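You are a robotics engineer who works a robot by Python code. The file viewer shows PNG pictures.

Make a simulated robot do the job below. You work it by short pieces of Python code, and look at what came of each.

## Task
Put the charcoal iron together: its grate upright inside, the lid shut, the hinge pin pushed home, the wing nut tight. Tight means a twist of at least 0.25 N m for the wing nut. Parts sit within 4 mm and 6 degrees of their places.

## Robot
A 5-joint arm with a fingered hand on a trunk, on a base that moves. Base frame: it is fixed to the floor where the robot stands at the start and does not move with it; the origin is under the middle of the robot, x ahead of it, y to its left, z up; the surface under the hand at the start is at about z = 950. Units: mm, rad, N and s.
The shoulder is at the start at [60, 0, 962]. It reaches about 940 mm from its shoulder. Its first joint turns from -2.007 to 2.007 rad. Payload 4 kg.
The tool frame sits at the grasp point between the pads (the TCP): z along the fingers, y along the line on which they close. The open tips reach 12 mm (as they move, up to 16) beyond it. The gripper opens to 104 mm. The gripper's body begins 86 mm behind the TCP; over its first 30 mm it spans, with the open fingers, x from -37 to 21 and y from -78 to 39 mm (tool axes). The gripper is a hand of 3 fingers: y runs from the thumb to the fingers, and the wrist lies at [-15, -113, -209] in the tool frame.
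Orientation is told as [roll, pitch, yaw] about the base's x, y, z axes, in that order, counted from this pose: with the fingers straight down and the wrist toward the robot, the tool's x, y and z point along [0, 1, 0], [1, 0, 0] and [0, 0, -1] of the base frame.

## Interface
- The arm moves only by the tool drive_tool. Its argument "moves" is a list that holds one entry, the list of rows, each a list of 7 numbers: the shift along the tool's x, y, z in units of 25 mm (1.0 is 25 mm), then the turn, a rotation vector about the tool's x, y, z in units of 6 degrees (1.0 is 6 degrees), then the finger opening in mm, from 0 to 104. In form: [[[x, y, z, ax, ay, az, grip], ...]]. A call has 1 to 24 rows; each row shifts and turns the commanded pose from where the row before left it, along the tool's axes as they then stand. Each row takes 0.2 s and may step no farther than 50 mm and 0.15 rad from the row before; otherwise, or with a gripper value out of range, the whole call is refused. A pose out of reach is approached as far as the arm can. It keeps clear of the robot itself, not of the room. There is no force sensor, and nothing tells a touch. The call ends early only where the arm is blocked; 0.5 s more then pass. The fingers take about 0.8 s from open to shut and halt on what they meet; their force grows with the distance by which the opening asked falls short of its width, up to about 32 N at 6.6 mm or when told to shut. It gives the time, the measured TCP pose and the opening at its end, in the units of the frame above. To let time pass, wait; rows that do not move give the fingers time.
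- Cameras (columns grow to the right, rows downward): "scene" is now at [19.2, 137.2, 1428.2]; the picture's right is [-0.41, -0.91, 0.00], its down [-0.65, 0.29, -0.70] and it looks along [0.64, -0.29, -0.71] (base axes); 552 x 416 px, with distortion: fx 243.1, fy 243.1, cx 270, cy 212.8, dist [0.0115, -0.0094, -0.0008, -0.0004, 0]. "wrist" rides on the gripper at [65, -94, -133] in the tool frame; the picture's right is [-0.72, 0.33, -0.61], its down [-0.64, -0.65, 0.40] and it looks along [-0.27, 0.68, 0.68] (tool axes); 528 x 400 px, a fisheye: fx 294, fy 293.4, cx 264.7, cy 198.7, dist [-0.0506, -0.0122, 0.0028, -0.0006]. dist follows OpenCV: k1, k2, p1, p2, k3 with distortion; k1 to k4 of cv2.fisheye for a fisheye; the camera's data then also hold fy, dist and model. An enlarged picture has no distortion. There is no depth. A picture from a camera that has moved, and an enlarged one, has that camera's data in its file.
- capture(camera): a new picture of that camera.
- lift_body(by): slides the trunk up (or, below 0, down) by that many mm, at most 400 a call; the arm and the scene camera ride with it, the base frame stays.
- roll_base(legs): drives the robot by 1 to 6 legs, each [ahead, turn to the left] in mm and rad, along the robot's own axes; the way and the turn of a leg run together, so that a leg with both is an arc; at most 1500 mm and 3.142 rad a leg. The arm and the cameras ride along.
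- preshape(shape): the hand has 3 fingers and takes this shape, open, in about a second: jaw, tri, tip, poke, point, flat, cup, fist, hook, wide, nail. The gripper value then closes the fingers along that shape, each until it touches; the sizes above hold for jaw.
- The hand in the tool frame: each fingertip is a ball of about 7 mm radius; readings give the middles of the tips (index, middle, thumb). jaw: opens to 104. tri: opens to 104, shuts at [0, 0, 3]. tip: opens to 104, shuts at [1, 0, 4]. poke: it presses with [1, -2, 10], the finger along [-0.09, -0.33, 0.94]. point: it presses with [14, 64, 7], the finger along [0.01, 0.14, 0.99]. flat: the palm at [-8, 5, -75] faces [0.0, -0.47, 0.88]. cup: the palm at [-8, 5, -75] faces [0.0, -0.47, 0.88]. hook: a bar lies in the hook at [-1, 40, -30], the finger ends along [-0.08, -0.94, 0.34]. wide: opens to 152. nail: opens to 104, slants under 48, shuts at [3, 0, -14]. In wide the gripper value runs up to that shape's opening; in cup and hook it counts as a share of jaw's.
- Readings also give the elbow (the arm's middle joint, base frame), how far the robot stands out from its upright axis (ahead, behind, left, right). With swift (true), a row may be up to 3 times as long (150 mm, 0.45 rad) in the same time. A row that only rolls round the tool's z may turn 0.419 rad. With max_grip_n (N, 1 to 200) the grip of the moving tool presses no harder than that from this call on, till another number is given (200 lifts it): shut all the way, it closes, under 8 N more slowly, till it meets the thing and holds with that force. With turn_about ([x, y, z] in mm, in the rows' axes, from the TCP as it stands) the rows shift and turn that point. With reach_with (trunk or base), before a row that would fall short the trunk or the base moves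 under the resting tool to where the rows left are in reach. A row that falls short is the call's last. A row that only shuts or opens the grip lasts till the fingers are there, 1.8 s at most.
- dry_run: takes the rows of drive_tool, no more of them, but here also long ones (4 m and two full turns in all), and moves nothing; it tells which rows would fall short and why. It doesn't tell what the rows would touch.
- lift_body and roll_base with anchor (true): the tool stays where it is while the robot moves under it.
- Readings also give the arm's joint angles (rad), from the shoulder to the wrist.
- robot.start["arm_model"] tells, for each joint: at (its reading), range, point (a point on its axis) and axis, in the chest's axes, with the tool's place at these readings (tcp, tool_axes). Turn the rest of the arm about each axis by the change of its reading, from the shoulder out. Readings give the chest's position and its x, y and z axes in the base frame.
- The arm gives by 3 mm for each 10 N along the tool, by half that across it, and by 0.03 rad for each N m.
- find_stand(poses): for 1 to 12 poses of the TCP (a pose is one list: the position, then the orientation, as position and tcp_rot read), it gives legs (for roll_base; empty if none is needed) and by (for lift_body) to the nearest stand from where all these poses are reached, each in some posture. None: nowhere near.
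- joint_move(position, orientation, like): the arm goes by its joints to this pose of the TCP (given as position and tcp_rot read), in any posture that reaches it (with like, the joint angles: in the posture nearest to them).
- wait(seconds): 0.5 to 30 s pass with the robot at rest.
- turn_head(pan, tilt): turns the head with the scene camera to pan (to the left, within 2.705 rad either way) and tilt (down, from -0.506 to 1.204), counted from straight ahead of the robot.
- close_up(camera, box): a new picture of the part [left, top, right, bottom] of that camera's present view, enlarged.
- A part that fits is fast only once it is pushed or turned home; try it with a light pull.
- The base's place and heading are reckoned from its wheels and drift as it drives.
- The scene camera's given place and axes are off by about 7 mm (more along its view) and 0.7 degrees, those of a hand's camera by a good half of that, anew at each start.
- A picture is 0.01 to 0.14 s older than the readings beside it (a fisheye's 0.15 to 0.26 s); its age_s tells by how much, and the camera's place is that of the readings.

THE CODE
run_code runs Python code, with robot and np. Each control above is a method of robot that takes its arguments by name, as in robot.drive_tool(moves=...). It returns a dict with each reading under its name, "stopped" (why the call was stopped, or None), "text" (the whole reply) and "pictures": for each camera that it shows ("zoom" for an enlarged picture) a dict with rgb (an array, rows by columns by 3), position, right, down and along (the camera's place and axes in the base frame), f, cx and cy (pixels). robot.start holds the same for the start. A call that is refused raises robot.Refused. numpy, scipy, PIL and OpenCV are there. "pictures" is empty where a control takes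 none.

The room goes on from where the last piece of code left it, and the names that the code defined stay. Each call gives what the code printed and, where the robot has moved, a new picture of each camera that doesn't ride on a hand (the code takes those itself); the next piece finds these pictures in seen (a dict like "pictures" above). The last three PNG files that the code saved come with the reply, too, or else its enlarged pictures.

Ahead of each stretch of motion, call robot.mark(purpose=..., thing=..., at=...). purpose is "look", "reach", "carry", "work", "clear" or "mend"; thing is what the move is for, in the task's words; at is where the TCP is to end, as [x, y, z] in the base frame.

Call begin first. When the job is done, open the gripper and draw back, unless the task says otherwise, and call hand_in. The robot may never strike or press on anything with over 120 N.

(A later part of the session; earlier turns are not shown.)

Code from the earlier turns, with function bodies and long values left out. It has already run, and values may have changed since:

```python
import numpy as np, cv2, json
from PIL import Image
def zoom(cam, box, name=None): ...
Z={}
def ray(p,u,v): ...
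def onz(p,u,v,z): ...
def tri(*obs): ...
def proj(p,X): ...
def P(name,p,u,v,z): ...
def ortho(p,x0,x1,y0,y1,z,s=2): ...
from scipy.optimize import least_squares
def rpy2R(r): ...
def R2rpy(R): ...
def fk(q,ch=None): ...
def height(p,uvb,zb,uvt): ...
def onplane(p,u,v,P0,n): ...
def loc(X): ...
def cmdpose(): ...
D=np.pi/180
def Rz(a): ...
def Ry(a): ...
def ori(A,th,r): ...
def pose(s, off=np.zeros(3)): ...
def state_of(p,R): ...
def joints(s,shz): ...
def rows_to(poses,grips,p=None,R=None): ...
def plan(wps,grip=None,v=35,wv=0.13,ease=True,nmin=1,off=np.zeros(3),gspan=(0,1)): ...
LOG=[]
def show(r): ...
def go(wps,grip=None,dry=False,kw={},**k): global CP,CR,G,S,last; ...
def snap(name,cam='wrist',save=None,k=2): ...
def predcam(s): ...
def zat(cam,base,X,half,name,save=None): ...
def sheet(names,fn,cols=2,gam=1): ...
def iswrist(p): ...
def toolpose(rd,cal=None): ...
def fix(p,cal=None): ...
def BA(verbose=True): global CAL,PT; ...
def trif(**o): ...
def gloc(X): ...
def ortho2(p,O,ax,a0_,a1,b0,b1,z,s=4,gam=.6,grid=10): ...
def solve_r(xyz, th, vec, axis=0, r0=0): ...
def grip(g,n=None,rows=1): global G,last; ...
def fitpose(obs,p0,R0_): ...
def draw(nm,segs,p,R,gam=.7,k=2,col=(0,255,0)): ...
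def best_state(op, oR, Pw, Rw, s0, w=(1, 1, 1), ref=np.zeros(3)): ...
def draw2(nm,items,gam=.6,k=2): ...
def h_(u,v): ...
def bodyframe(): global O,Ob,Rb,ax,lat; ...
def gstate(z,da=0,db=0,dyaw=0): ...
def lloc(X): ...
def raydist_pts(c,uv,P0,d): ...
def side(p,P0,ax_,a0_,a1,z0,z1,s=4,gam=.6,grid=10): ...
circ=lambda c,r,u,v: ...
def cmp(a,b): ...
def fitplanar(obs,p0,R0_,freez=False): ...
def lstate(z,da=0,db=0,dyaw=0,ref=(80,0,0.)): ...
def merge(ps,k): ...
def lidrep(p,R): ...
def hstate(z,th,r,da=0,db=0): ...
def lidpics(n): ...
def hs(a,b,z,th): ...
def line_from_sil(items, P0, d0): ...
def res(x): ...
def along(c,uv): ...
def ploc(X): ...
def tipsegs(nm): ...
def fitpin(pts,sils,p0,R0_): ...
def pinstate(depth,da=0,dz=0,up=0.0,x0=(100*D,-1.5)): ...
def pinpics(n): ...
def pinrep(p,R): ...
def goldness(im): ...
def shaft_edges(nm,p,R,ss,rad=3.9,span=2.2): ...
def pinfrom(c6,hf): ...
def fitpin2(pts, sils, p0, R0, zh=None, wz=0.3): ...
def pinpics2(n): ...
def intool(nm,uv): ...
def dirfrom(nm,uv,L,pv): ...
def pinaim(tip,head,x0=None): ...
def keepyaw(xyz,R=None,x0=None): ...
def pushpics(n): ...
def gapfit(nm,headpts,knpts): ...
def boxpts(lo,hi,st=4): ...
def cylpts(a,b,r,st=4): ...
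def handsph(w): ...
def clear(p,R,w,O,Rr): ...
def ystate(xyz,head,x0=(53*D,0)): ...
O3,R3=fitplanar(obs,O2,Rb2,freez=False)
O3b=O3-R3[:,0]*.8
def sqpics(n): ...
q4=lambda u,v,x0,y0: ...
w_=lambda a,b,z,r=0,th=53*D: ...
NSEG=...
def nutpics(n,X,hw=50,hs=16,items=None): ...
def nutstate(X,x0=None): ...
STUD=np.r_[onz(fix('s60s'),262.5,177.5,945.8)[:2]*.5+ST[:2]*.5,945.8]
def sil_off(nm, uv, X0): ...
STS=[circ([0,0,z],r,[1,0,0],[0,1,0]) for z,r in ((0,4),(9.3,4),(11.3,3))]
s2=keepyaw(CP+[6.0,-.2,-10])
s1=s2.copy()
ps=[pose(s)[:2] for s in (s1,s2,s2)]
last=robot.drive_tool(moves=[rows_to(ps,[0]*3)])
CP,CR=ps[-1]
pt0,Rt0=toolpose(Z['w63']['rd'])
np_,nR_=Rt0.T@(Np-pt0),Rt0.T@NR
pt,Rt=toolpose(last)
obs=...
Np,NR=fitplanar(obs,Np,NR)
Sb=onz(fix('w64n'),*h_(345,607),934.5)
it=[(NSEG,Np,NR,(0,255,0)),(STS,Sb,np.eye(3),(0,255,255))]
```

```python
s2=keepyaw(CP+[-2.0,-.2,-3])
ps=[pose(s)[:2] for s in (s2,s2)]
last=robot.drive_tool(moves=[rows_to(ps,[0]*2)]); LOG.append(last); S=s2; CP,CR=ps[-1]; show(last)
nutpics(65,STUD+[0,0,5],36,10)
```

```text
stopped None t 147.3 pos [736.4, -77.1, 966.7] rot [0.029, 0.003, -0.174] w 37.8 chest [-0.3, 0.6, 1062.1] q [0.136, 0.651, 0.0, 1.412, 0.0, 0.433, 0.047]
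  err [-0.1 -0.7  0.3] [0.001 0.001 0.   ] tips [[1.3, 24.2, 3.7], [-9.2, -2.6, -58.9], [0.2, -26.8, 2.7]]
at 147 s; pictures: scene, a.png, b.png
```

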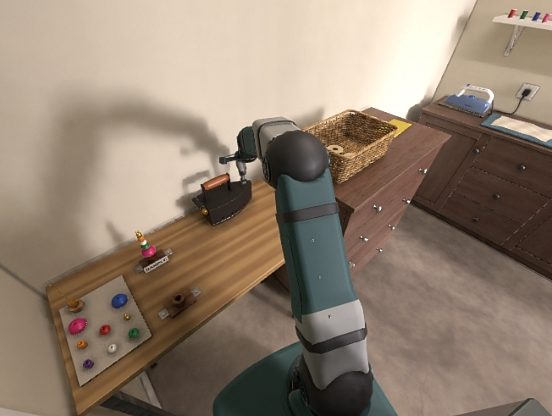

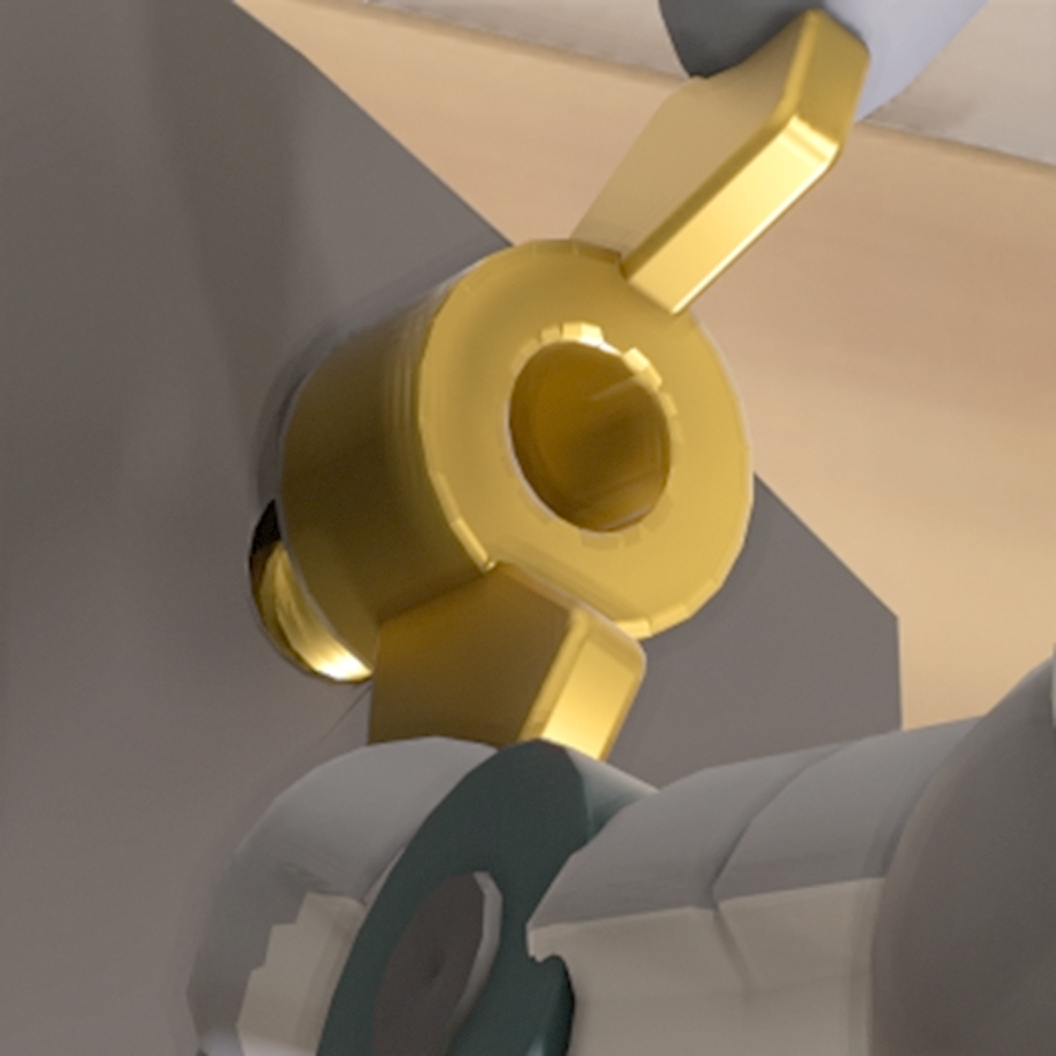

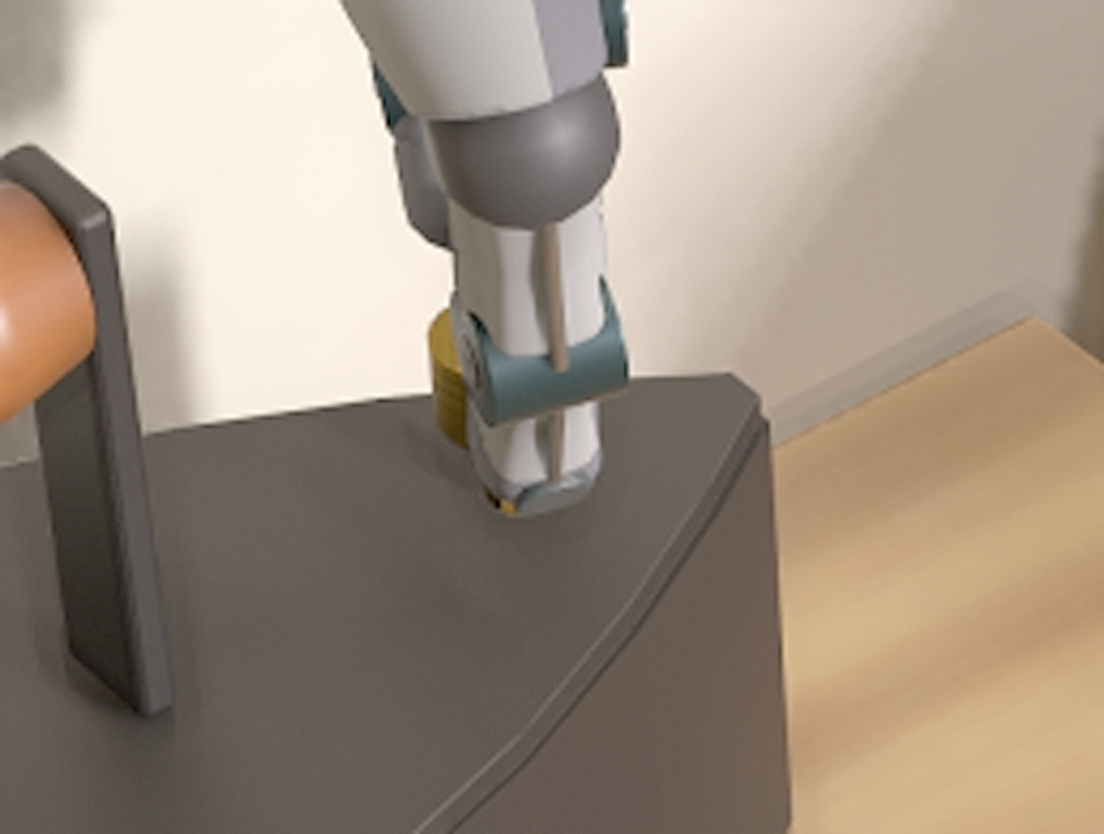

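```python
pt0,Rt0=toolpose(Z['w64']['rd']); np_,nR_=Rt0.T@(Np-pt0),Rt0.T@NR
pt,Rt=toolpose(last); Np,NR=pt+Rt@np_,Rt@nR_
obs=[('w65n',(0,0,12.5),h_(589,437)),('w65n',(13.3,0,22.6),h_(811,139)),('w65n',(-13.3,0,22.6),h_(615,637)),('w65n',(8.6,0,12.5),h_(650,293))]
Np,NR=fitplanar(obs,Np,NR); print('nut',Np,'in tool',(Rt.T@(Np-pt)).round(1),'yaw',np.arctan2(NR[1,0],NR[0,0]))
Sb=onz(fix('w65n'),*h_(332,610),934.5); print('stud base',Sb,'nut-stud',(Np-Sb).round(1))
print('stud w',sil_off('w65n',(366,678),Sb)[0],'hub w',[round(float(sil_off('w65n',uv,Sb)[0]),2) for uv in [(350,338),(445,280),(690,615),(589,437)]])
print('stud s',[round(float(sil_off('s64',uv,Sb)[0]),2) for uv in [(497,488),(562,492)]],'hub s',[round(float(sil_off('s65',uv,Sb)[0]),2) for uv in [(429,340),(432,380),(436,420)]])
for k in ('w62','w63','w64','w65'): print(k,(rpy2R(Z[k]['rd']['tcp_rot']).T@(np.array(Z[k]['position'])-Z[k]['rd']['position'])).round(1),(rpy2R(Z[k]['rd']['tcp_rot']).T@(np.array(Z[k+'n']['position'])-Z[k]['rd']['position'])).round(1))
it=[(NSEG,Np,NR,(0,255,0)),(STS,Sb,np.eye(3),(0,255,255))]
Image.fromarray(draw2('w65n',it,gam=.6)).save('a.png');Image.fromarray(draw2('s65',it,gam=.6)).save('b.png')
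sheet(['w62','w63','w64','w65'],'c.png',gam=.6)
```

```text
res mm [-0.1  0.2  0.2 -0.1 -0.1  0.1  0.1 -0.3] x [-1.832  3.915  0.024  0.   ]
nut [733.495 -75.378 946.099] in tool [ 0.6 -3.1 20.6] yaw -0.15505608210216268
stud base [732.466 -77.049 934.5  ] nut-stud [ 1.   1.7 11.6]
stud w -3.60534770551328 hub w [10.99, 11.15, -6.82, 1.99]
stud s [3.73, -4.4] hub s [10.45, 10.55, 10.52]
w62 [  63.4  -94.6 -132.2] [  63.4  -94.6 -132.2]
w63 [  64.6  -96.2 -131.8] [  64.6  -96.2 -131.8]
w64 [  64.6  -96.1 -133.8] [  64.6  -96.1 -133.8]
w65 [  66.8  -97.2 -132. ] [  66.8  -97.2 -132. ]
c.png [('w62', (400, 528), 294.0), ('w63', (400, 528), 294.0), ('w64', (400, 528), 294.0), ('w65', (400, 528), 294.0)]
at 147 s; pictures: a.png, b.png, c.png
```

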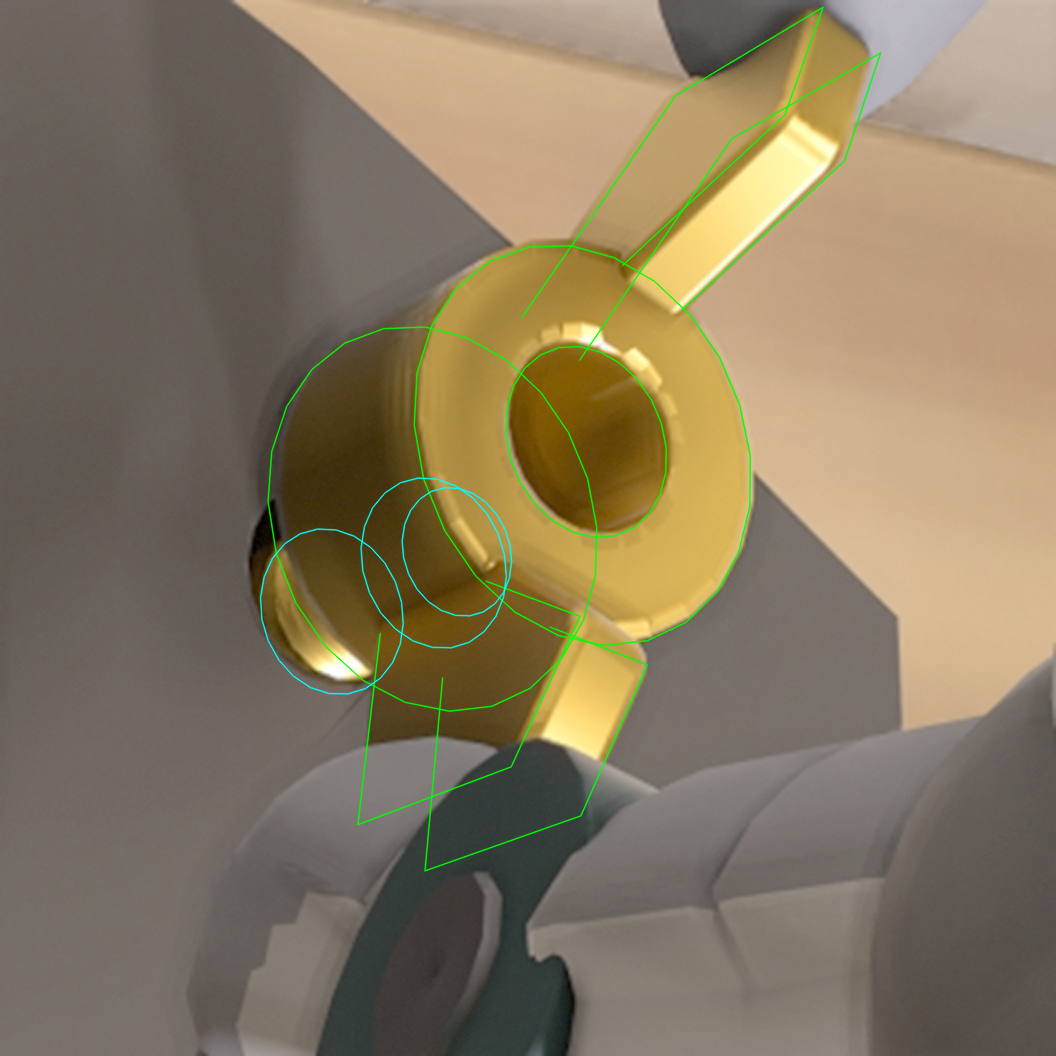

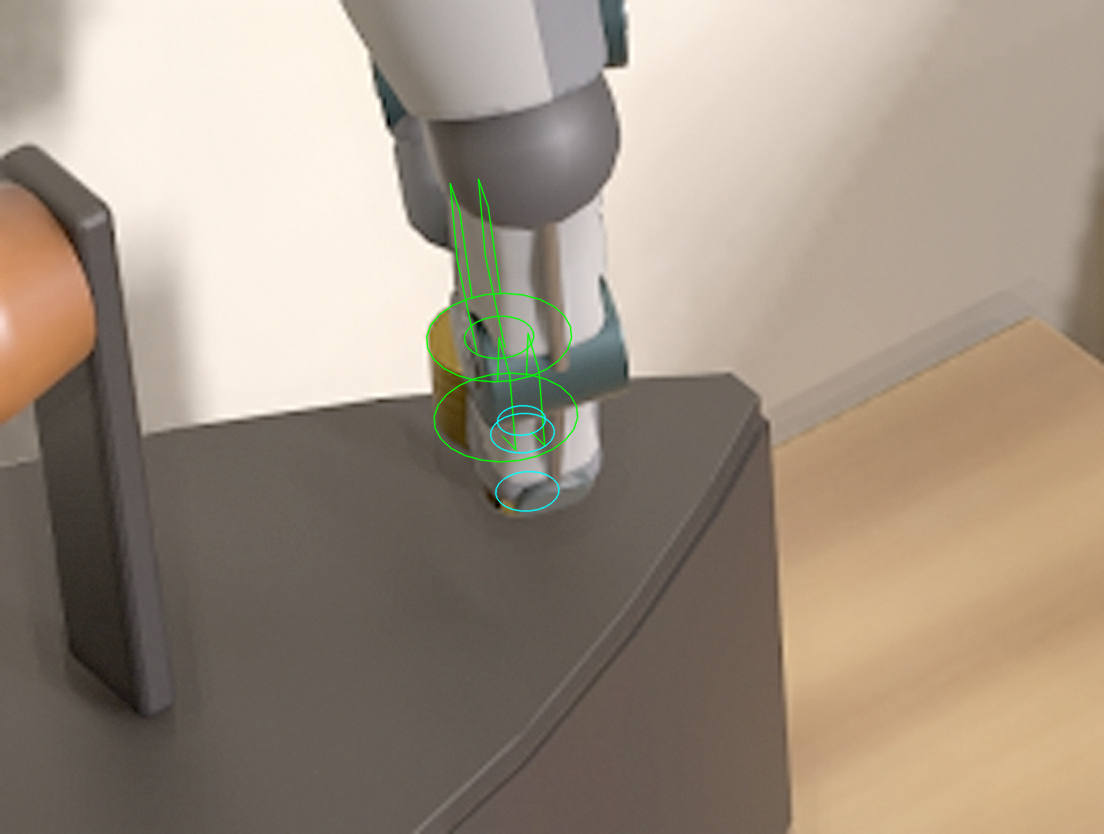

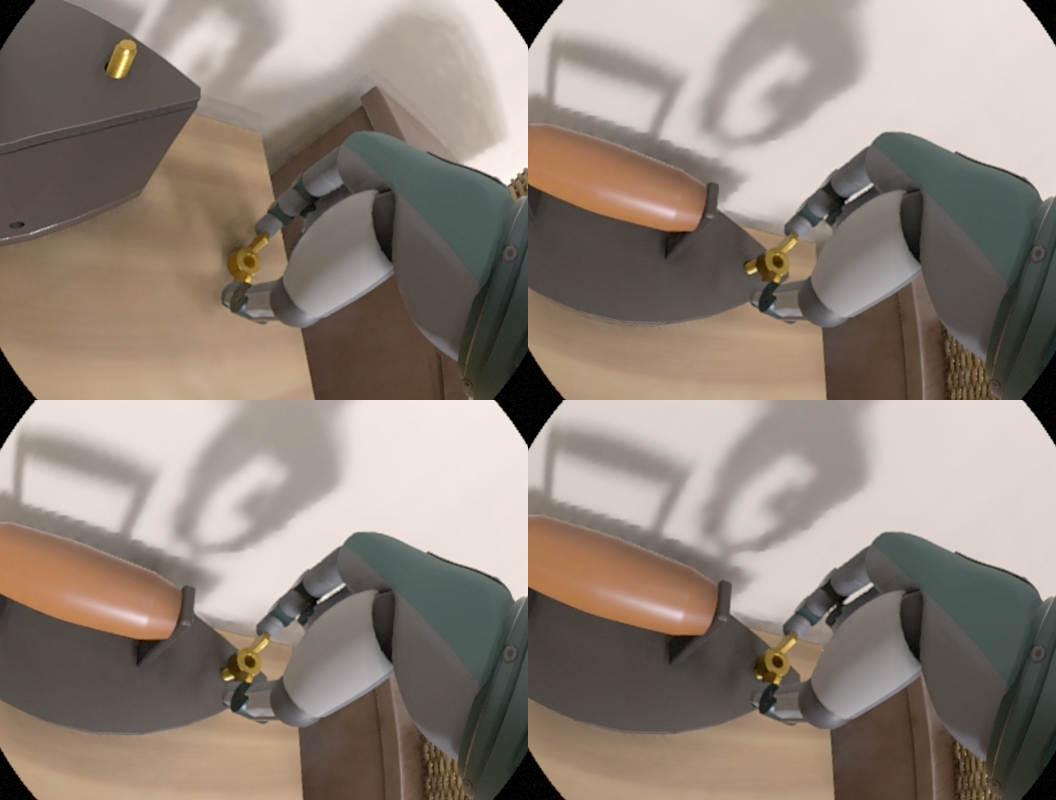

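```python
s1=keepyaw(CP+[-.5,-1.8,0]); s2=s1.copy(); s2[2]-=1.8; s3=s1.copy(); s3[2]-=4
ps=[pose(s)[:2] for s in (s1,s2,s3,s3)]
last=robot.drive_tool(moves=[rows_to(ps,[0]*4)]); LOG.append(last); S=s3; CP,CR=ps[-1]; show(last)
nutpics(66,STUD+[0,0,5],36,10)
```

```text
stopped None t 148.3 pos [735.5, -77.4, 961.2] rot [0.026, 0.002, -0.175] w 37.8 chest [-0.2, 0.7, 1062.1] q [0.14, 0.658, 0.0, 1.415, 0.0, 0.424, 0.045]
  err [-0.5  0.8 -1.2] [-0.001  0.     0.   ] tips [[1.3, 24.2, 3.7], [-9.2, -2.6, -58.9], [0.2, -26.8, 2.7]]
at 148 s; pictures: scene, a.png, b.png
```

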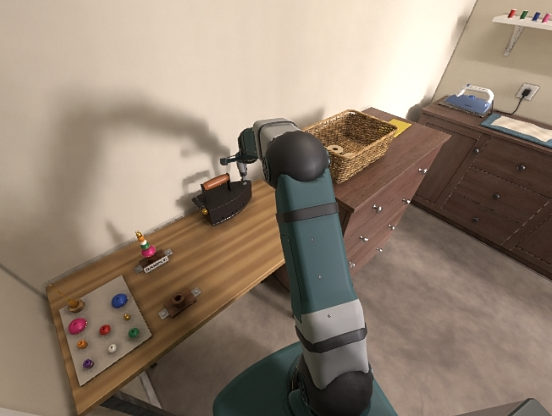

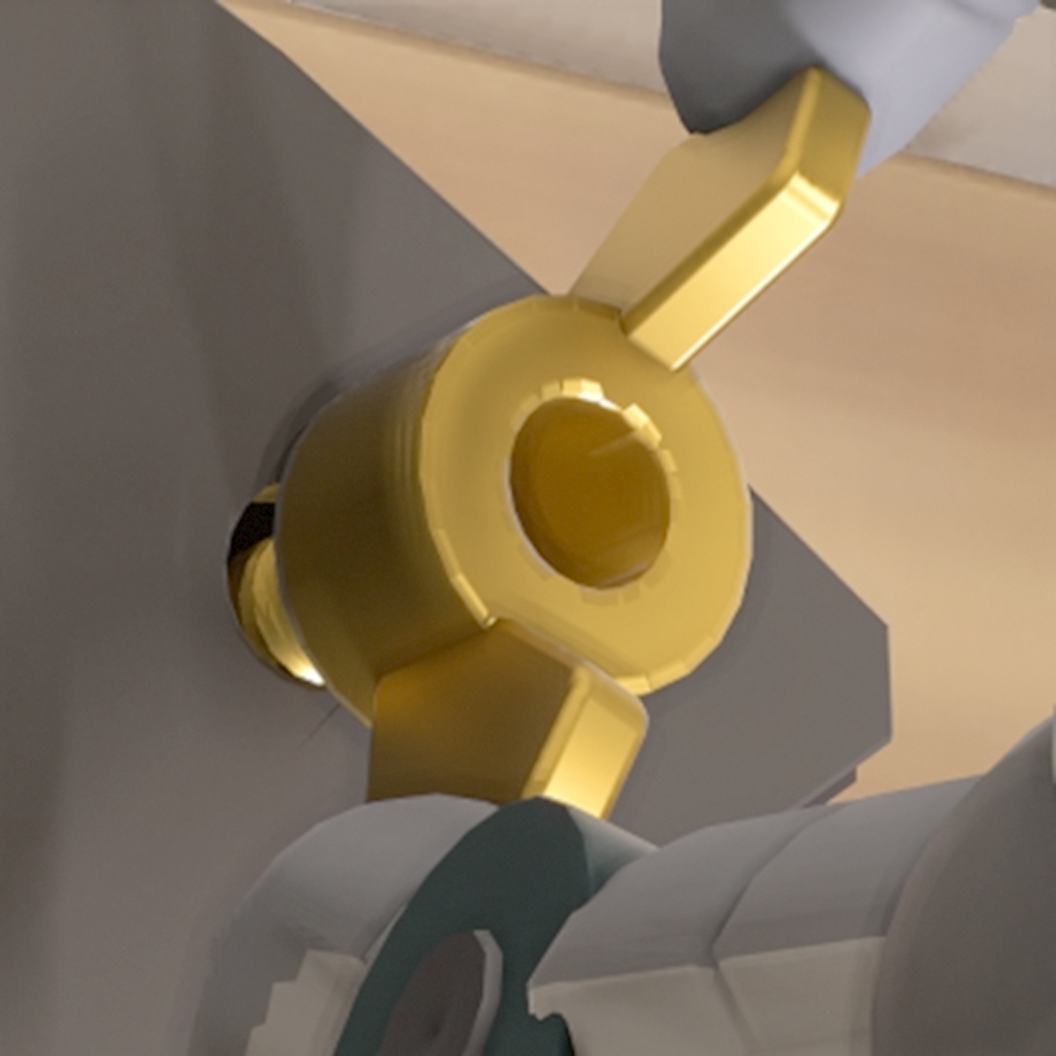

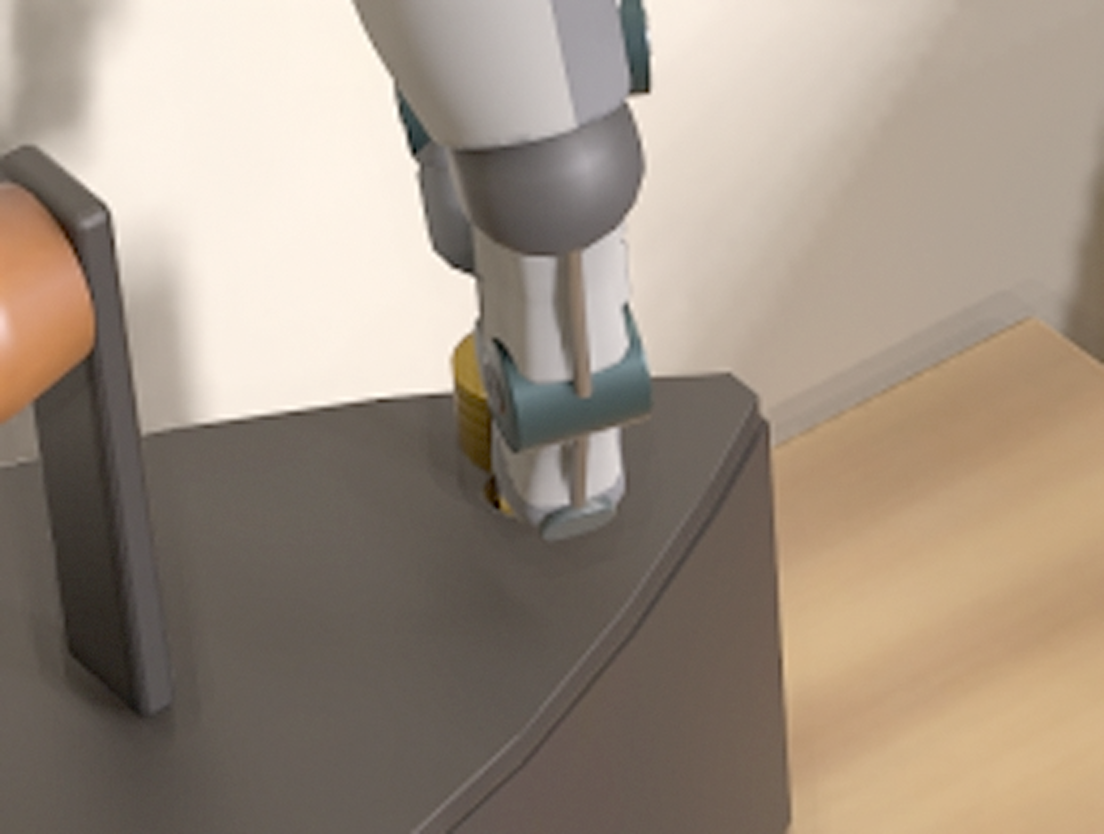

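```python
def nutmeas(nw,top,base,ns=None,sil=None):
    c=fix(nw); Sb=onz(c,*h_(*base),934.5); o,d=ray(c,*h_(*top))
    t=((Sb-o)[:2]@d[:2])/(d[:2]@d[:2]); X=o+d*t
    print('perp',round(float(sil_off(nw,top,Sb)[0]),2),'bottom over lid if coaxial',round(X[2]-934.5-12.5,2),'Sb',Sb.round(1))
    if ns: 
        st=np.mean([sil_off('s64',uv,Sb)[0] for uv in [(497,488),(562,492)]]); print('scene lateral',[round(float(sil_off(ns,uv,Sb)[0]-8.85-st),2) for uv in sil])
    return Sb
nutmeas('w64n',(681,402),(345,607)); nutmeas('w65n',(589,437),(332,610))
Sb=nutmeas('w66n',(589,493),(309,613),'s66',[(453,365),(456,405),(460,445)])
for k,uv in (('w63n',(634,518)),('w64n',(681,402)),('w65n',(589,437)),('w66n',(589,493))):
    c=fix(k); o,d=ray(c,*h_(*uv)); print(k,'cam z',o[2].round(1),'reading z',c['rd']['position'][2])
print('thumb nail in scene',[onplane(fix(k),*h_(*uv),Sb-[33,0,0],np.array([1.,0,0])).round(1) for k,uv in (('s63',(570,467)),('s64',(556,467)),('s65',(556,498)),('s66',(578,522)))])
```

```text
perp 1.73 bottom over lid if coaxial 17.91 Sb [732.3 -77.3 934.5]
perp 1.99 bottom over lid if coaxial 11.36 Sb [732.5 -77.  934.5]
perp -0.68 bottom over lid if coaxial 10.71 Sb [732.1 -76.1 934.5]
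scene lateral [-0.6, -0.51, -0.56]
w63n cam z 1111.9 reading z 979.1
w64n cam z 1102.4 reading z 967.6
w65n cam z 1099.8 reading z 966.7
w66n cam z 1095.5 reading z 961.2
thumb nail in scene [array([699.1, -73. , 968.4]), array([699.1, -71. , 964.5]), array([699.1, -70.7, 959.8]), array([699.1, -73.1, 955.4])]
at 148 s; pictures: none, as the robot has not moved
```

```python
s2=keepyaw(CP+[.6,.15,-1.8]); s3=s2.copy(); s3[2]-=2.2
ps=[pose(s)[:2] for s in (s2,s3,s3)]
last=robot.drive_tool(moves=[rows_to(ps,[0]*3)]); LOG.append(last); S=s3; CP,CR=ps[-1]; show(last)
nutpics(67,STUD+[0,0,5],36,10)
```

```text
stopped None t 149.0 pos [735.5, -77.7, 959.2] rot [0.026, 0.002, -0.175] w 37.8 chest [-0.3, 0.7, 1062.1] q [0.14, 0.665, 0.0, 1.414, 0.0, 0.421, 0.045]
  err [-1.1  0.3  0.8] [-0.001  0.     0.   ] tips [[-0.3, 24.2, 4.1], [-9.2, -2.6, -58.9], [0.2, -26.8, 2.7]]
at 149 s; pictures: scene, a.png, b.png
```

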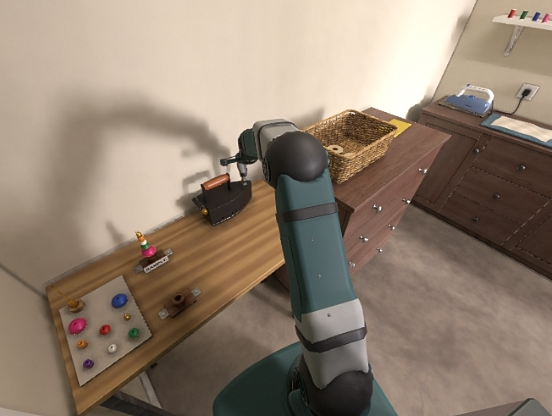

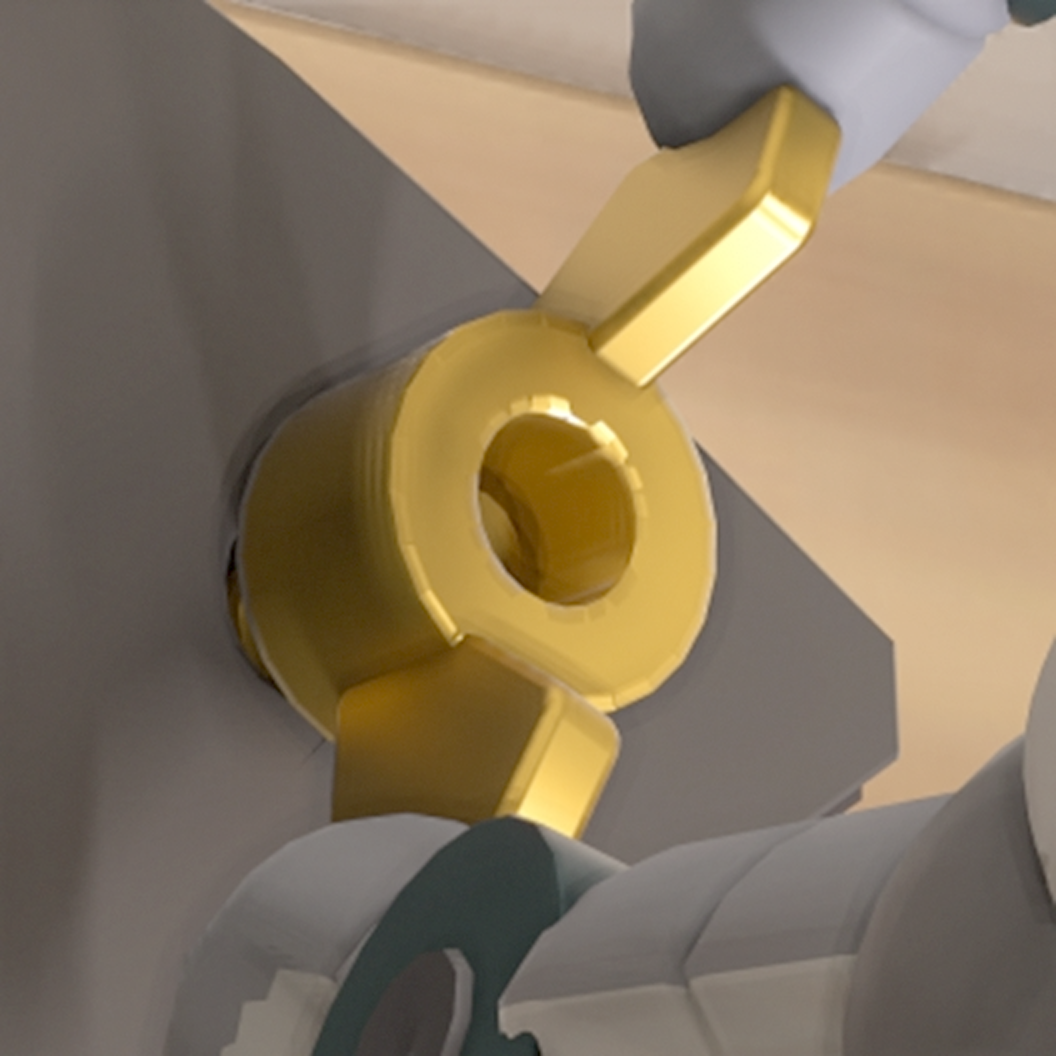

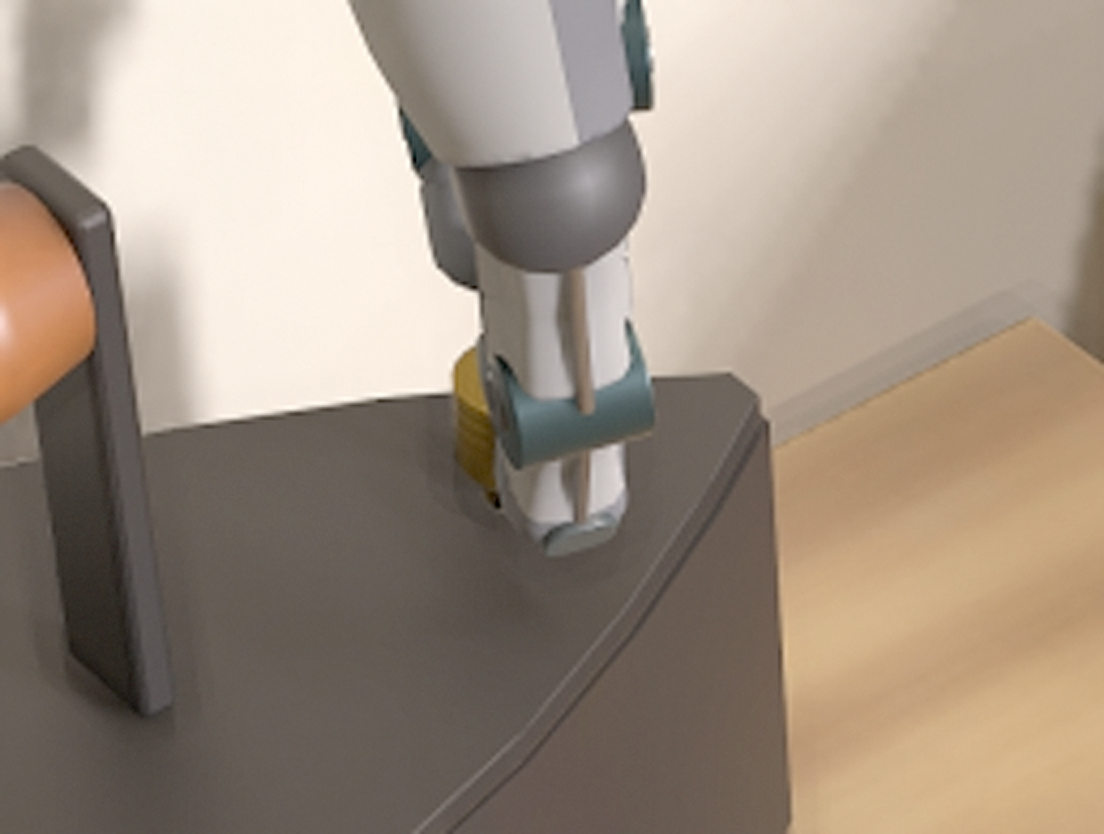

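```python
Sb=nutmeas('w67n',(557,508),(309,633),'s67',[(454,380),(457,420),(460,460)])
print(onplane(fix('s67'),*h_(580,538),Sb-[33,0,0],np.array([1.,0,0])).round(1))
h0=np.arctan2(CR[1,1],CR[0,1]); print('heading',h0)
offp=np.array([0,-1.3,4.])   # middle of the pinch in the tool
Xp=CP+CR@offp
def ystate2(X,head,off,x0=None):
    yv=np.array([np.cos(head),np.sin(head),0])
    s=least_squares(lambda x: pose([*X,*x],off)[1][:,1]-yv,S[3:] if x0 is None else x0); return np.r_[pose([*X,*s.x],off)[0],s.x]
x0=S[3:]
for d in (30,20,10,0,-10,-20,-30,-35,-40,-45):
    s=ystate2(Xp,h0+d*D,offp,x0 if abs(d)<25 else (45*D,-d*D*1.3)); p,R,A=pose(s); print(d,(s[3:]/D).round(),'tilt',np.degrees(np.arcsin(R[2,0])).round(),joints(s,1062),{k:(float(min(v)) if k!='bmax' else v) for k,v in clear(p,R,37,O3b,R3).items() if k!='hinge'})
```

```text
perp 0.14 bottom over lid if coaxial 8.26 Sb [731.4 -76.9 934.5]
scene lateral [-0.59, -0.51, -0.42]
[698.4 -73.  953.5]
heading -0.1751150422099311
30 [ 48. -33.] tilt -21.0 (array([ 0.1 ,  0.63,  1.5 ,  0.28, -0.58]), 559) {'post': 8.4, 'handle': 11.8, 'lid': 12.8, 'bmax': 56}
20 [ 51. -21.] tilt -13.0 (array([ 0.11,  0.65,  1.43,  0.37, -0.36]), 572) {'post': 18.3, 'handle': 22.7, 'lid': 13.5, 'bmax': 58}
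10 [53. -9.] tilt -6.0 (array([ 0.13,  0.67,  1.41,  0.42, -0.16]), 577) {'post': 23.6, 'handle': 28.0, 'lid': 13.5, 'bmax': 57}
0 [53.  3.] tilt 2.0 (array([0.14, 0.66, 1.41, 0.42, 0.04]), 576) {'post': 27.7, 'handle': 31.1, 'lid': 13.5, 'bmax': 54}
-10 [52. 14.] tilt 9.0 (array([0.15, 0.65, 1.45, 0.38, 0.25]), 569) {'post': 30.4, 'handle': 32.9, 'lid': 13.4, 'bmax': 47}
-20 [50. 27.] tilt 17.0 (array([0.16, 0.63, 1.52, 0.3 , 0.46]), 555) {'post': 32.6, 'handle': 34.5, 'lid': 13.6, 'bmax': 38}
-30 [46. 39.] tilt 26.0 (array([0.17, 0.6 , 1.62, 0.15, 0.69]), 533) {'post': 30.2, 'handle': 35.3, 'lid': 13.3, 'bmax': 27}
-35 [43. 46.] tilt 32.0 (array([0.17, 0.58, 1.68, 0.05, 0.81]), 518) {'post': 29.0, 'handle': 35.2, 'lid': 13.4, 'bmax': 22}
-40 [38. 54.] tilt 39.0 (array([ 0.17,  0.57,  1.76, -0.09,  0.94]), 500) {'post': 27.9, 'handle': 35.3, 'lid': 13.3, 'bmax': 18}
-45 [32. 62.] tilt 49.0 (array([ 0.18,  0.58,  1.84, -0.3 ,  1.09]), 479) {'post': 27.1, 'handle': 36.2, 'lid': 13.2, 'bmax': 16}
at 149 s; pictures: none, as the robot has not moved
```

```python
offp=np.array([0,-1.3,4.5]); Xp=CP+CR@offp
ss=[]; x0=S[3:]
for d in (-3,-8,-14,-20,-25,-29,-32):
    s=ystate2(Xp+[0,0,d/32*.3],h0+d*D,offp,x0); x0=s[3:]; ss.append(s)
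robot.mark(purpose='work',thing='wing nut',at=[float(v) for v in ss[-1][:3]])
ps=[pose(s)[:2] for s in ss+[ss[-1]]]; rows=rows_to(ps,[0]*len(ps)); print(np.abs(np.array(rows))[:,3:6].max())
last=robot.drive_tool(moves=[rows]); LOG.append(last); S=ss[-1]; CP,CR=ps[-1]; show(last)
nutpics(68,STUD+[0,0,5],44,10)
```

```text
0.9864106338366315
stopped None t 150.8 pos [735.5, -78.7, 958.5] rot [0.496, 0.002, -0.733] w 36.0 chest [-0.4, 0.7, 1062.1] q [0.168, 0.592, 0.0, 1.642, 0.0, 0.117, 0.735]
  err [0.7 1.4 0.9] [0.    0.002 0.001] tips [[-0.3, 24.2, 4.1], [-9.2, -2.6, -58.9], [0.7, -27.8, 2.9]]
at 151 s; pictures: scene, a.png, b.png
```

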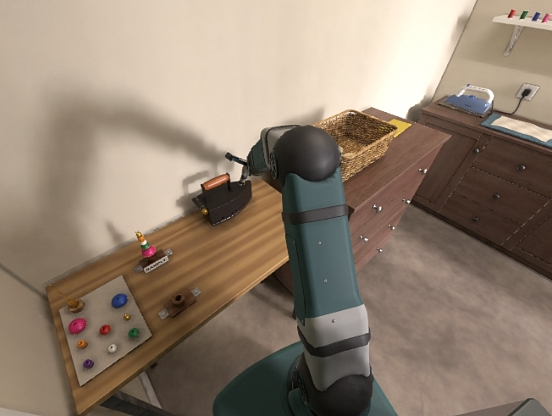

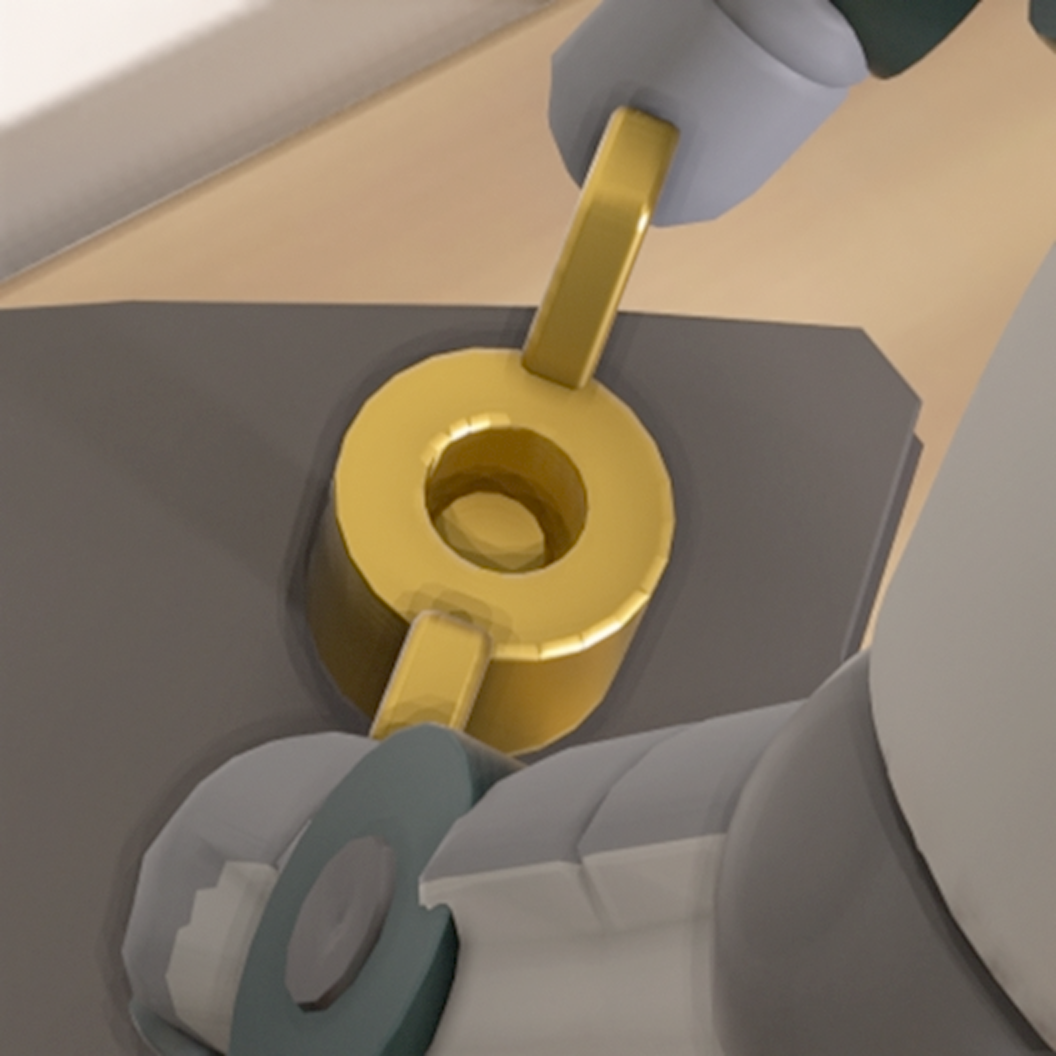

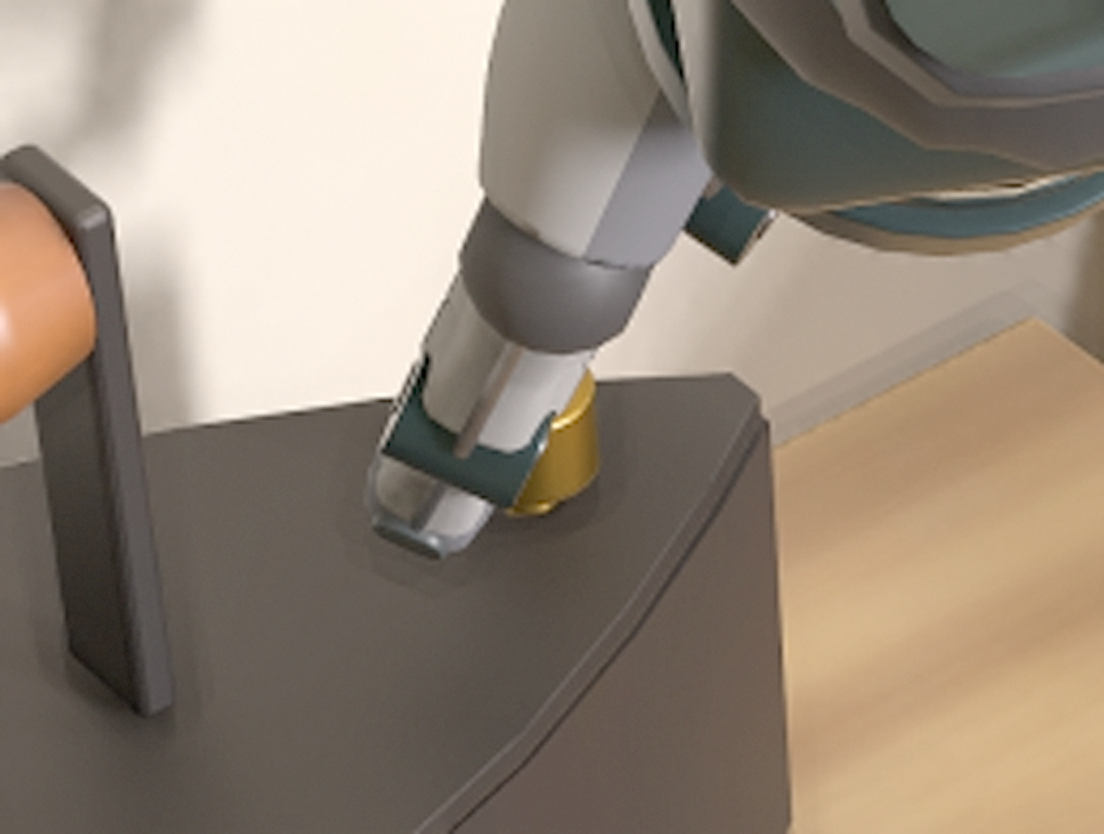

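```python
def depth(nm,top,stud):
    c=fix(nm); X=onz(c,*h_(*top),953); o,d=ray(c,*h_(*stud)); t=((X-o)[:2]@d[:2])/(d[:2]@d[:2]); Y=o+d*t; return (X-Y).round(2),np.degrees(np.arcsin(-d[2])).round()
print(depth('w68n',(506,500),(495,543)))
SB=np.array([732.,-76.8,934.5])
def hubs(h): return [circ([0,0,h],8.85,[1,0,0],[0,1,0]),circ([0,0,h+12.3],8.85,[1,0,0],[0,1,0])]
Ss=onz(fix('s64'),*h_(529.5,496),934.5); print(Ss)
Image.fromarray(draw2('s68',[(hubs(5.3),Ss,np.eye(3),(0,255,0)),(STS[:1],Ss,np.eye(3),(0,255,255))],gam=.6)).save('a.png')
Image.fromarray(draw2('s67',[(hubs(5.3),Ss,np.eye(3),(0,255,0)),(STS[:1],Ss,np.eye(3),(0,255,255))],gam=.6)).save('b.png')
X=onz(fix('w67n'),*h_(557,508),953)
Image.fromarray(draw2('w67n',[([circ([0,0,-d],3,[1,0,0],[0,1,0]) for d in (0,5,7,9)],X,np.eye(3),(0,255,0))],gam=.5)).save('c.png')
```

```text
(array([0.1 , 0.13, 4.42]), np.float64(60.0))
[731.379 -77.002 934.5  ]
at 151 s; pictures: a.png, b.png, c.png
```

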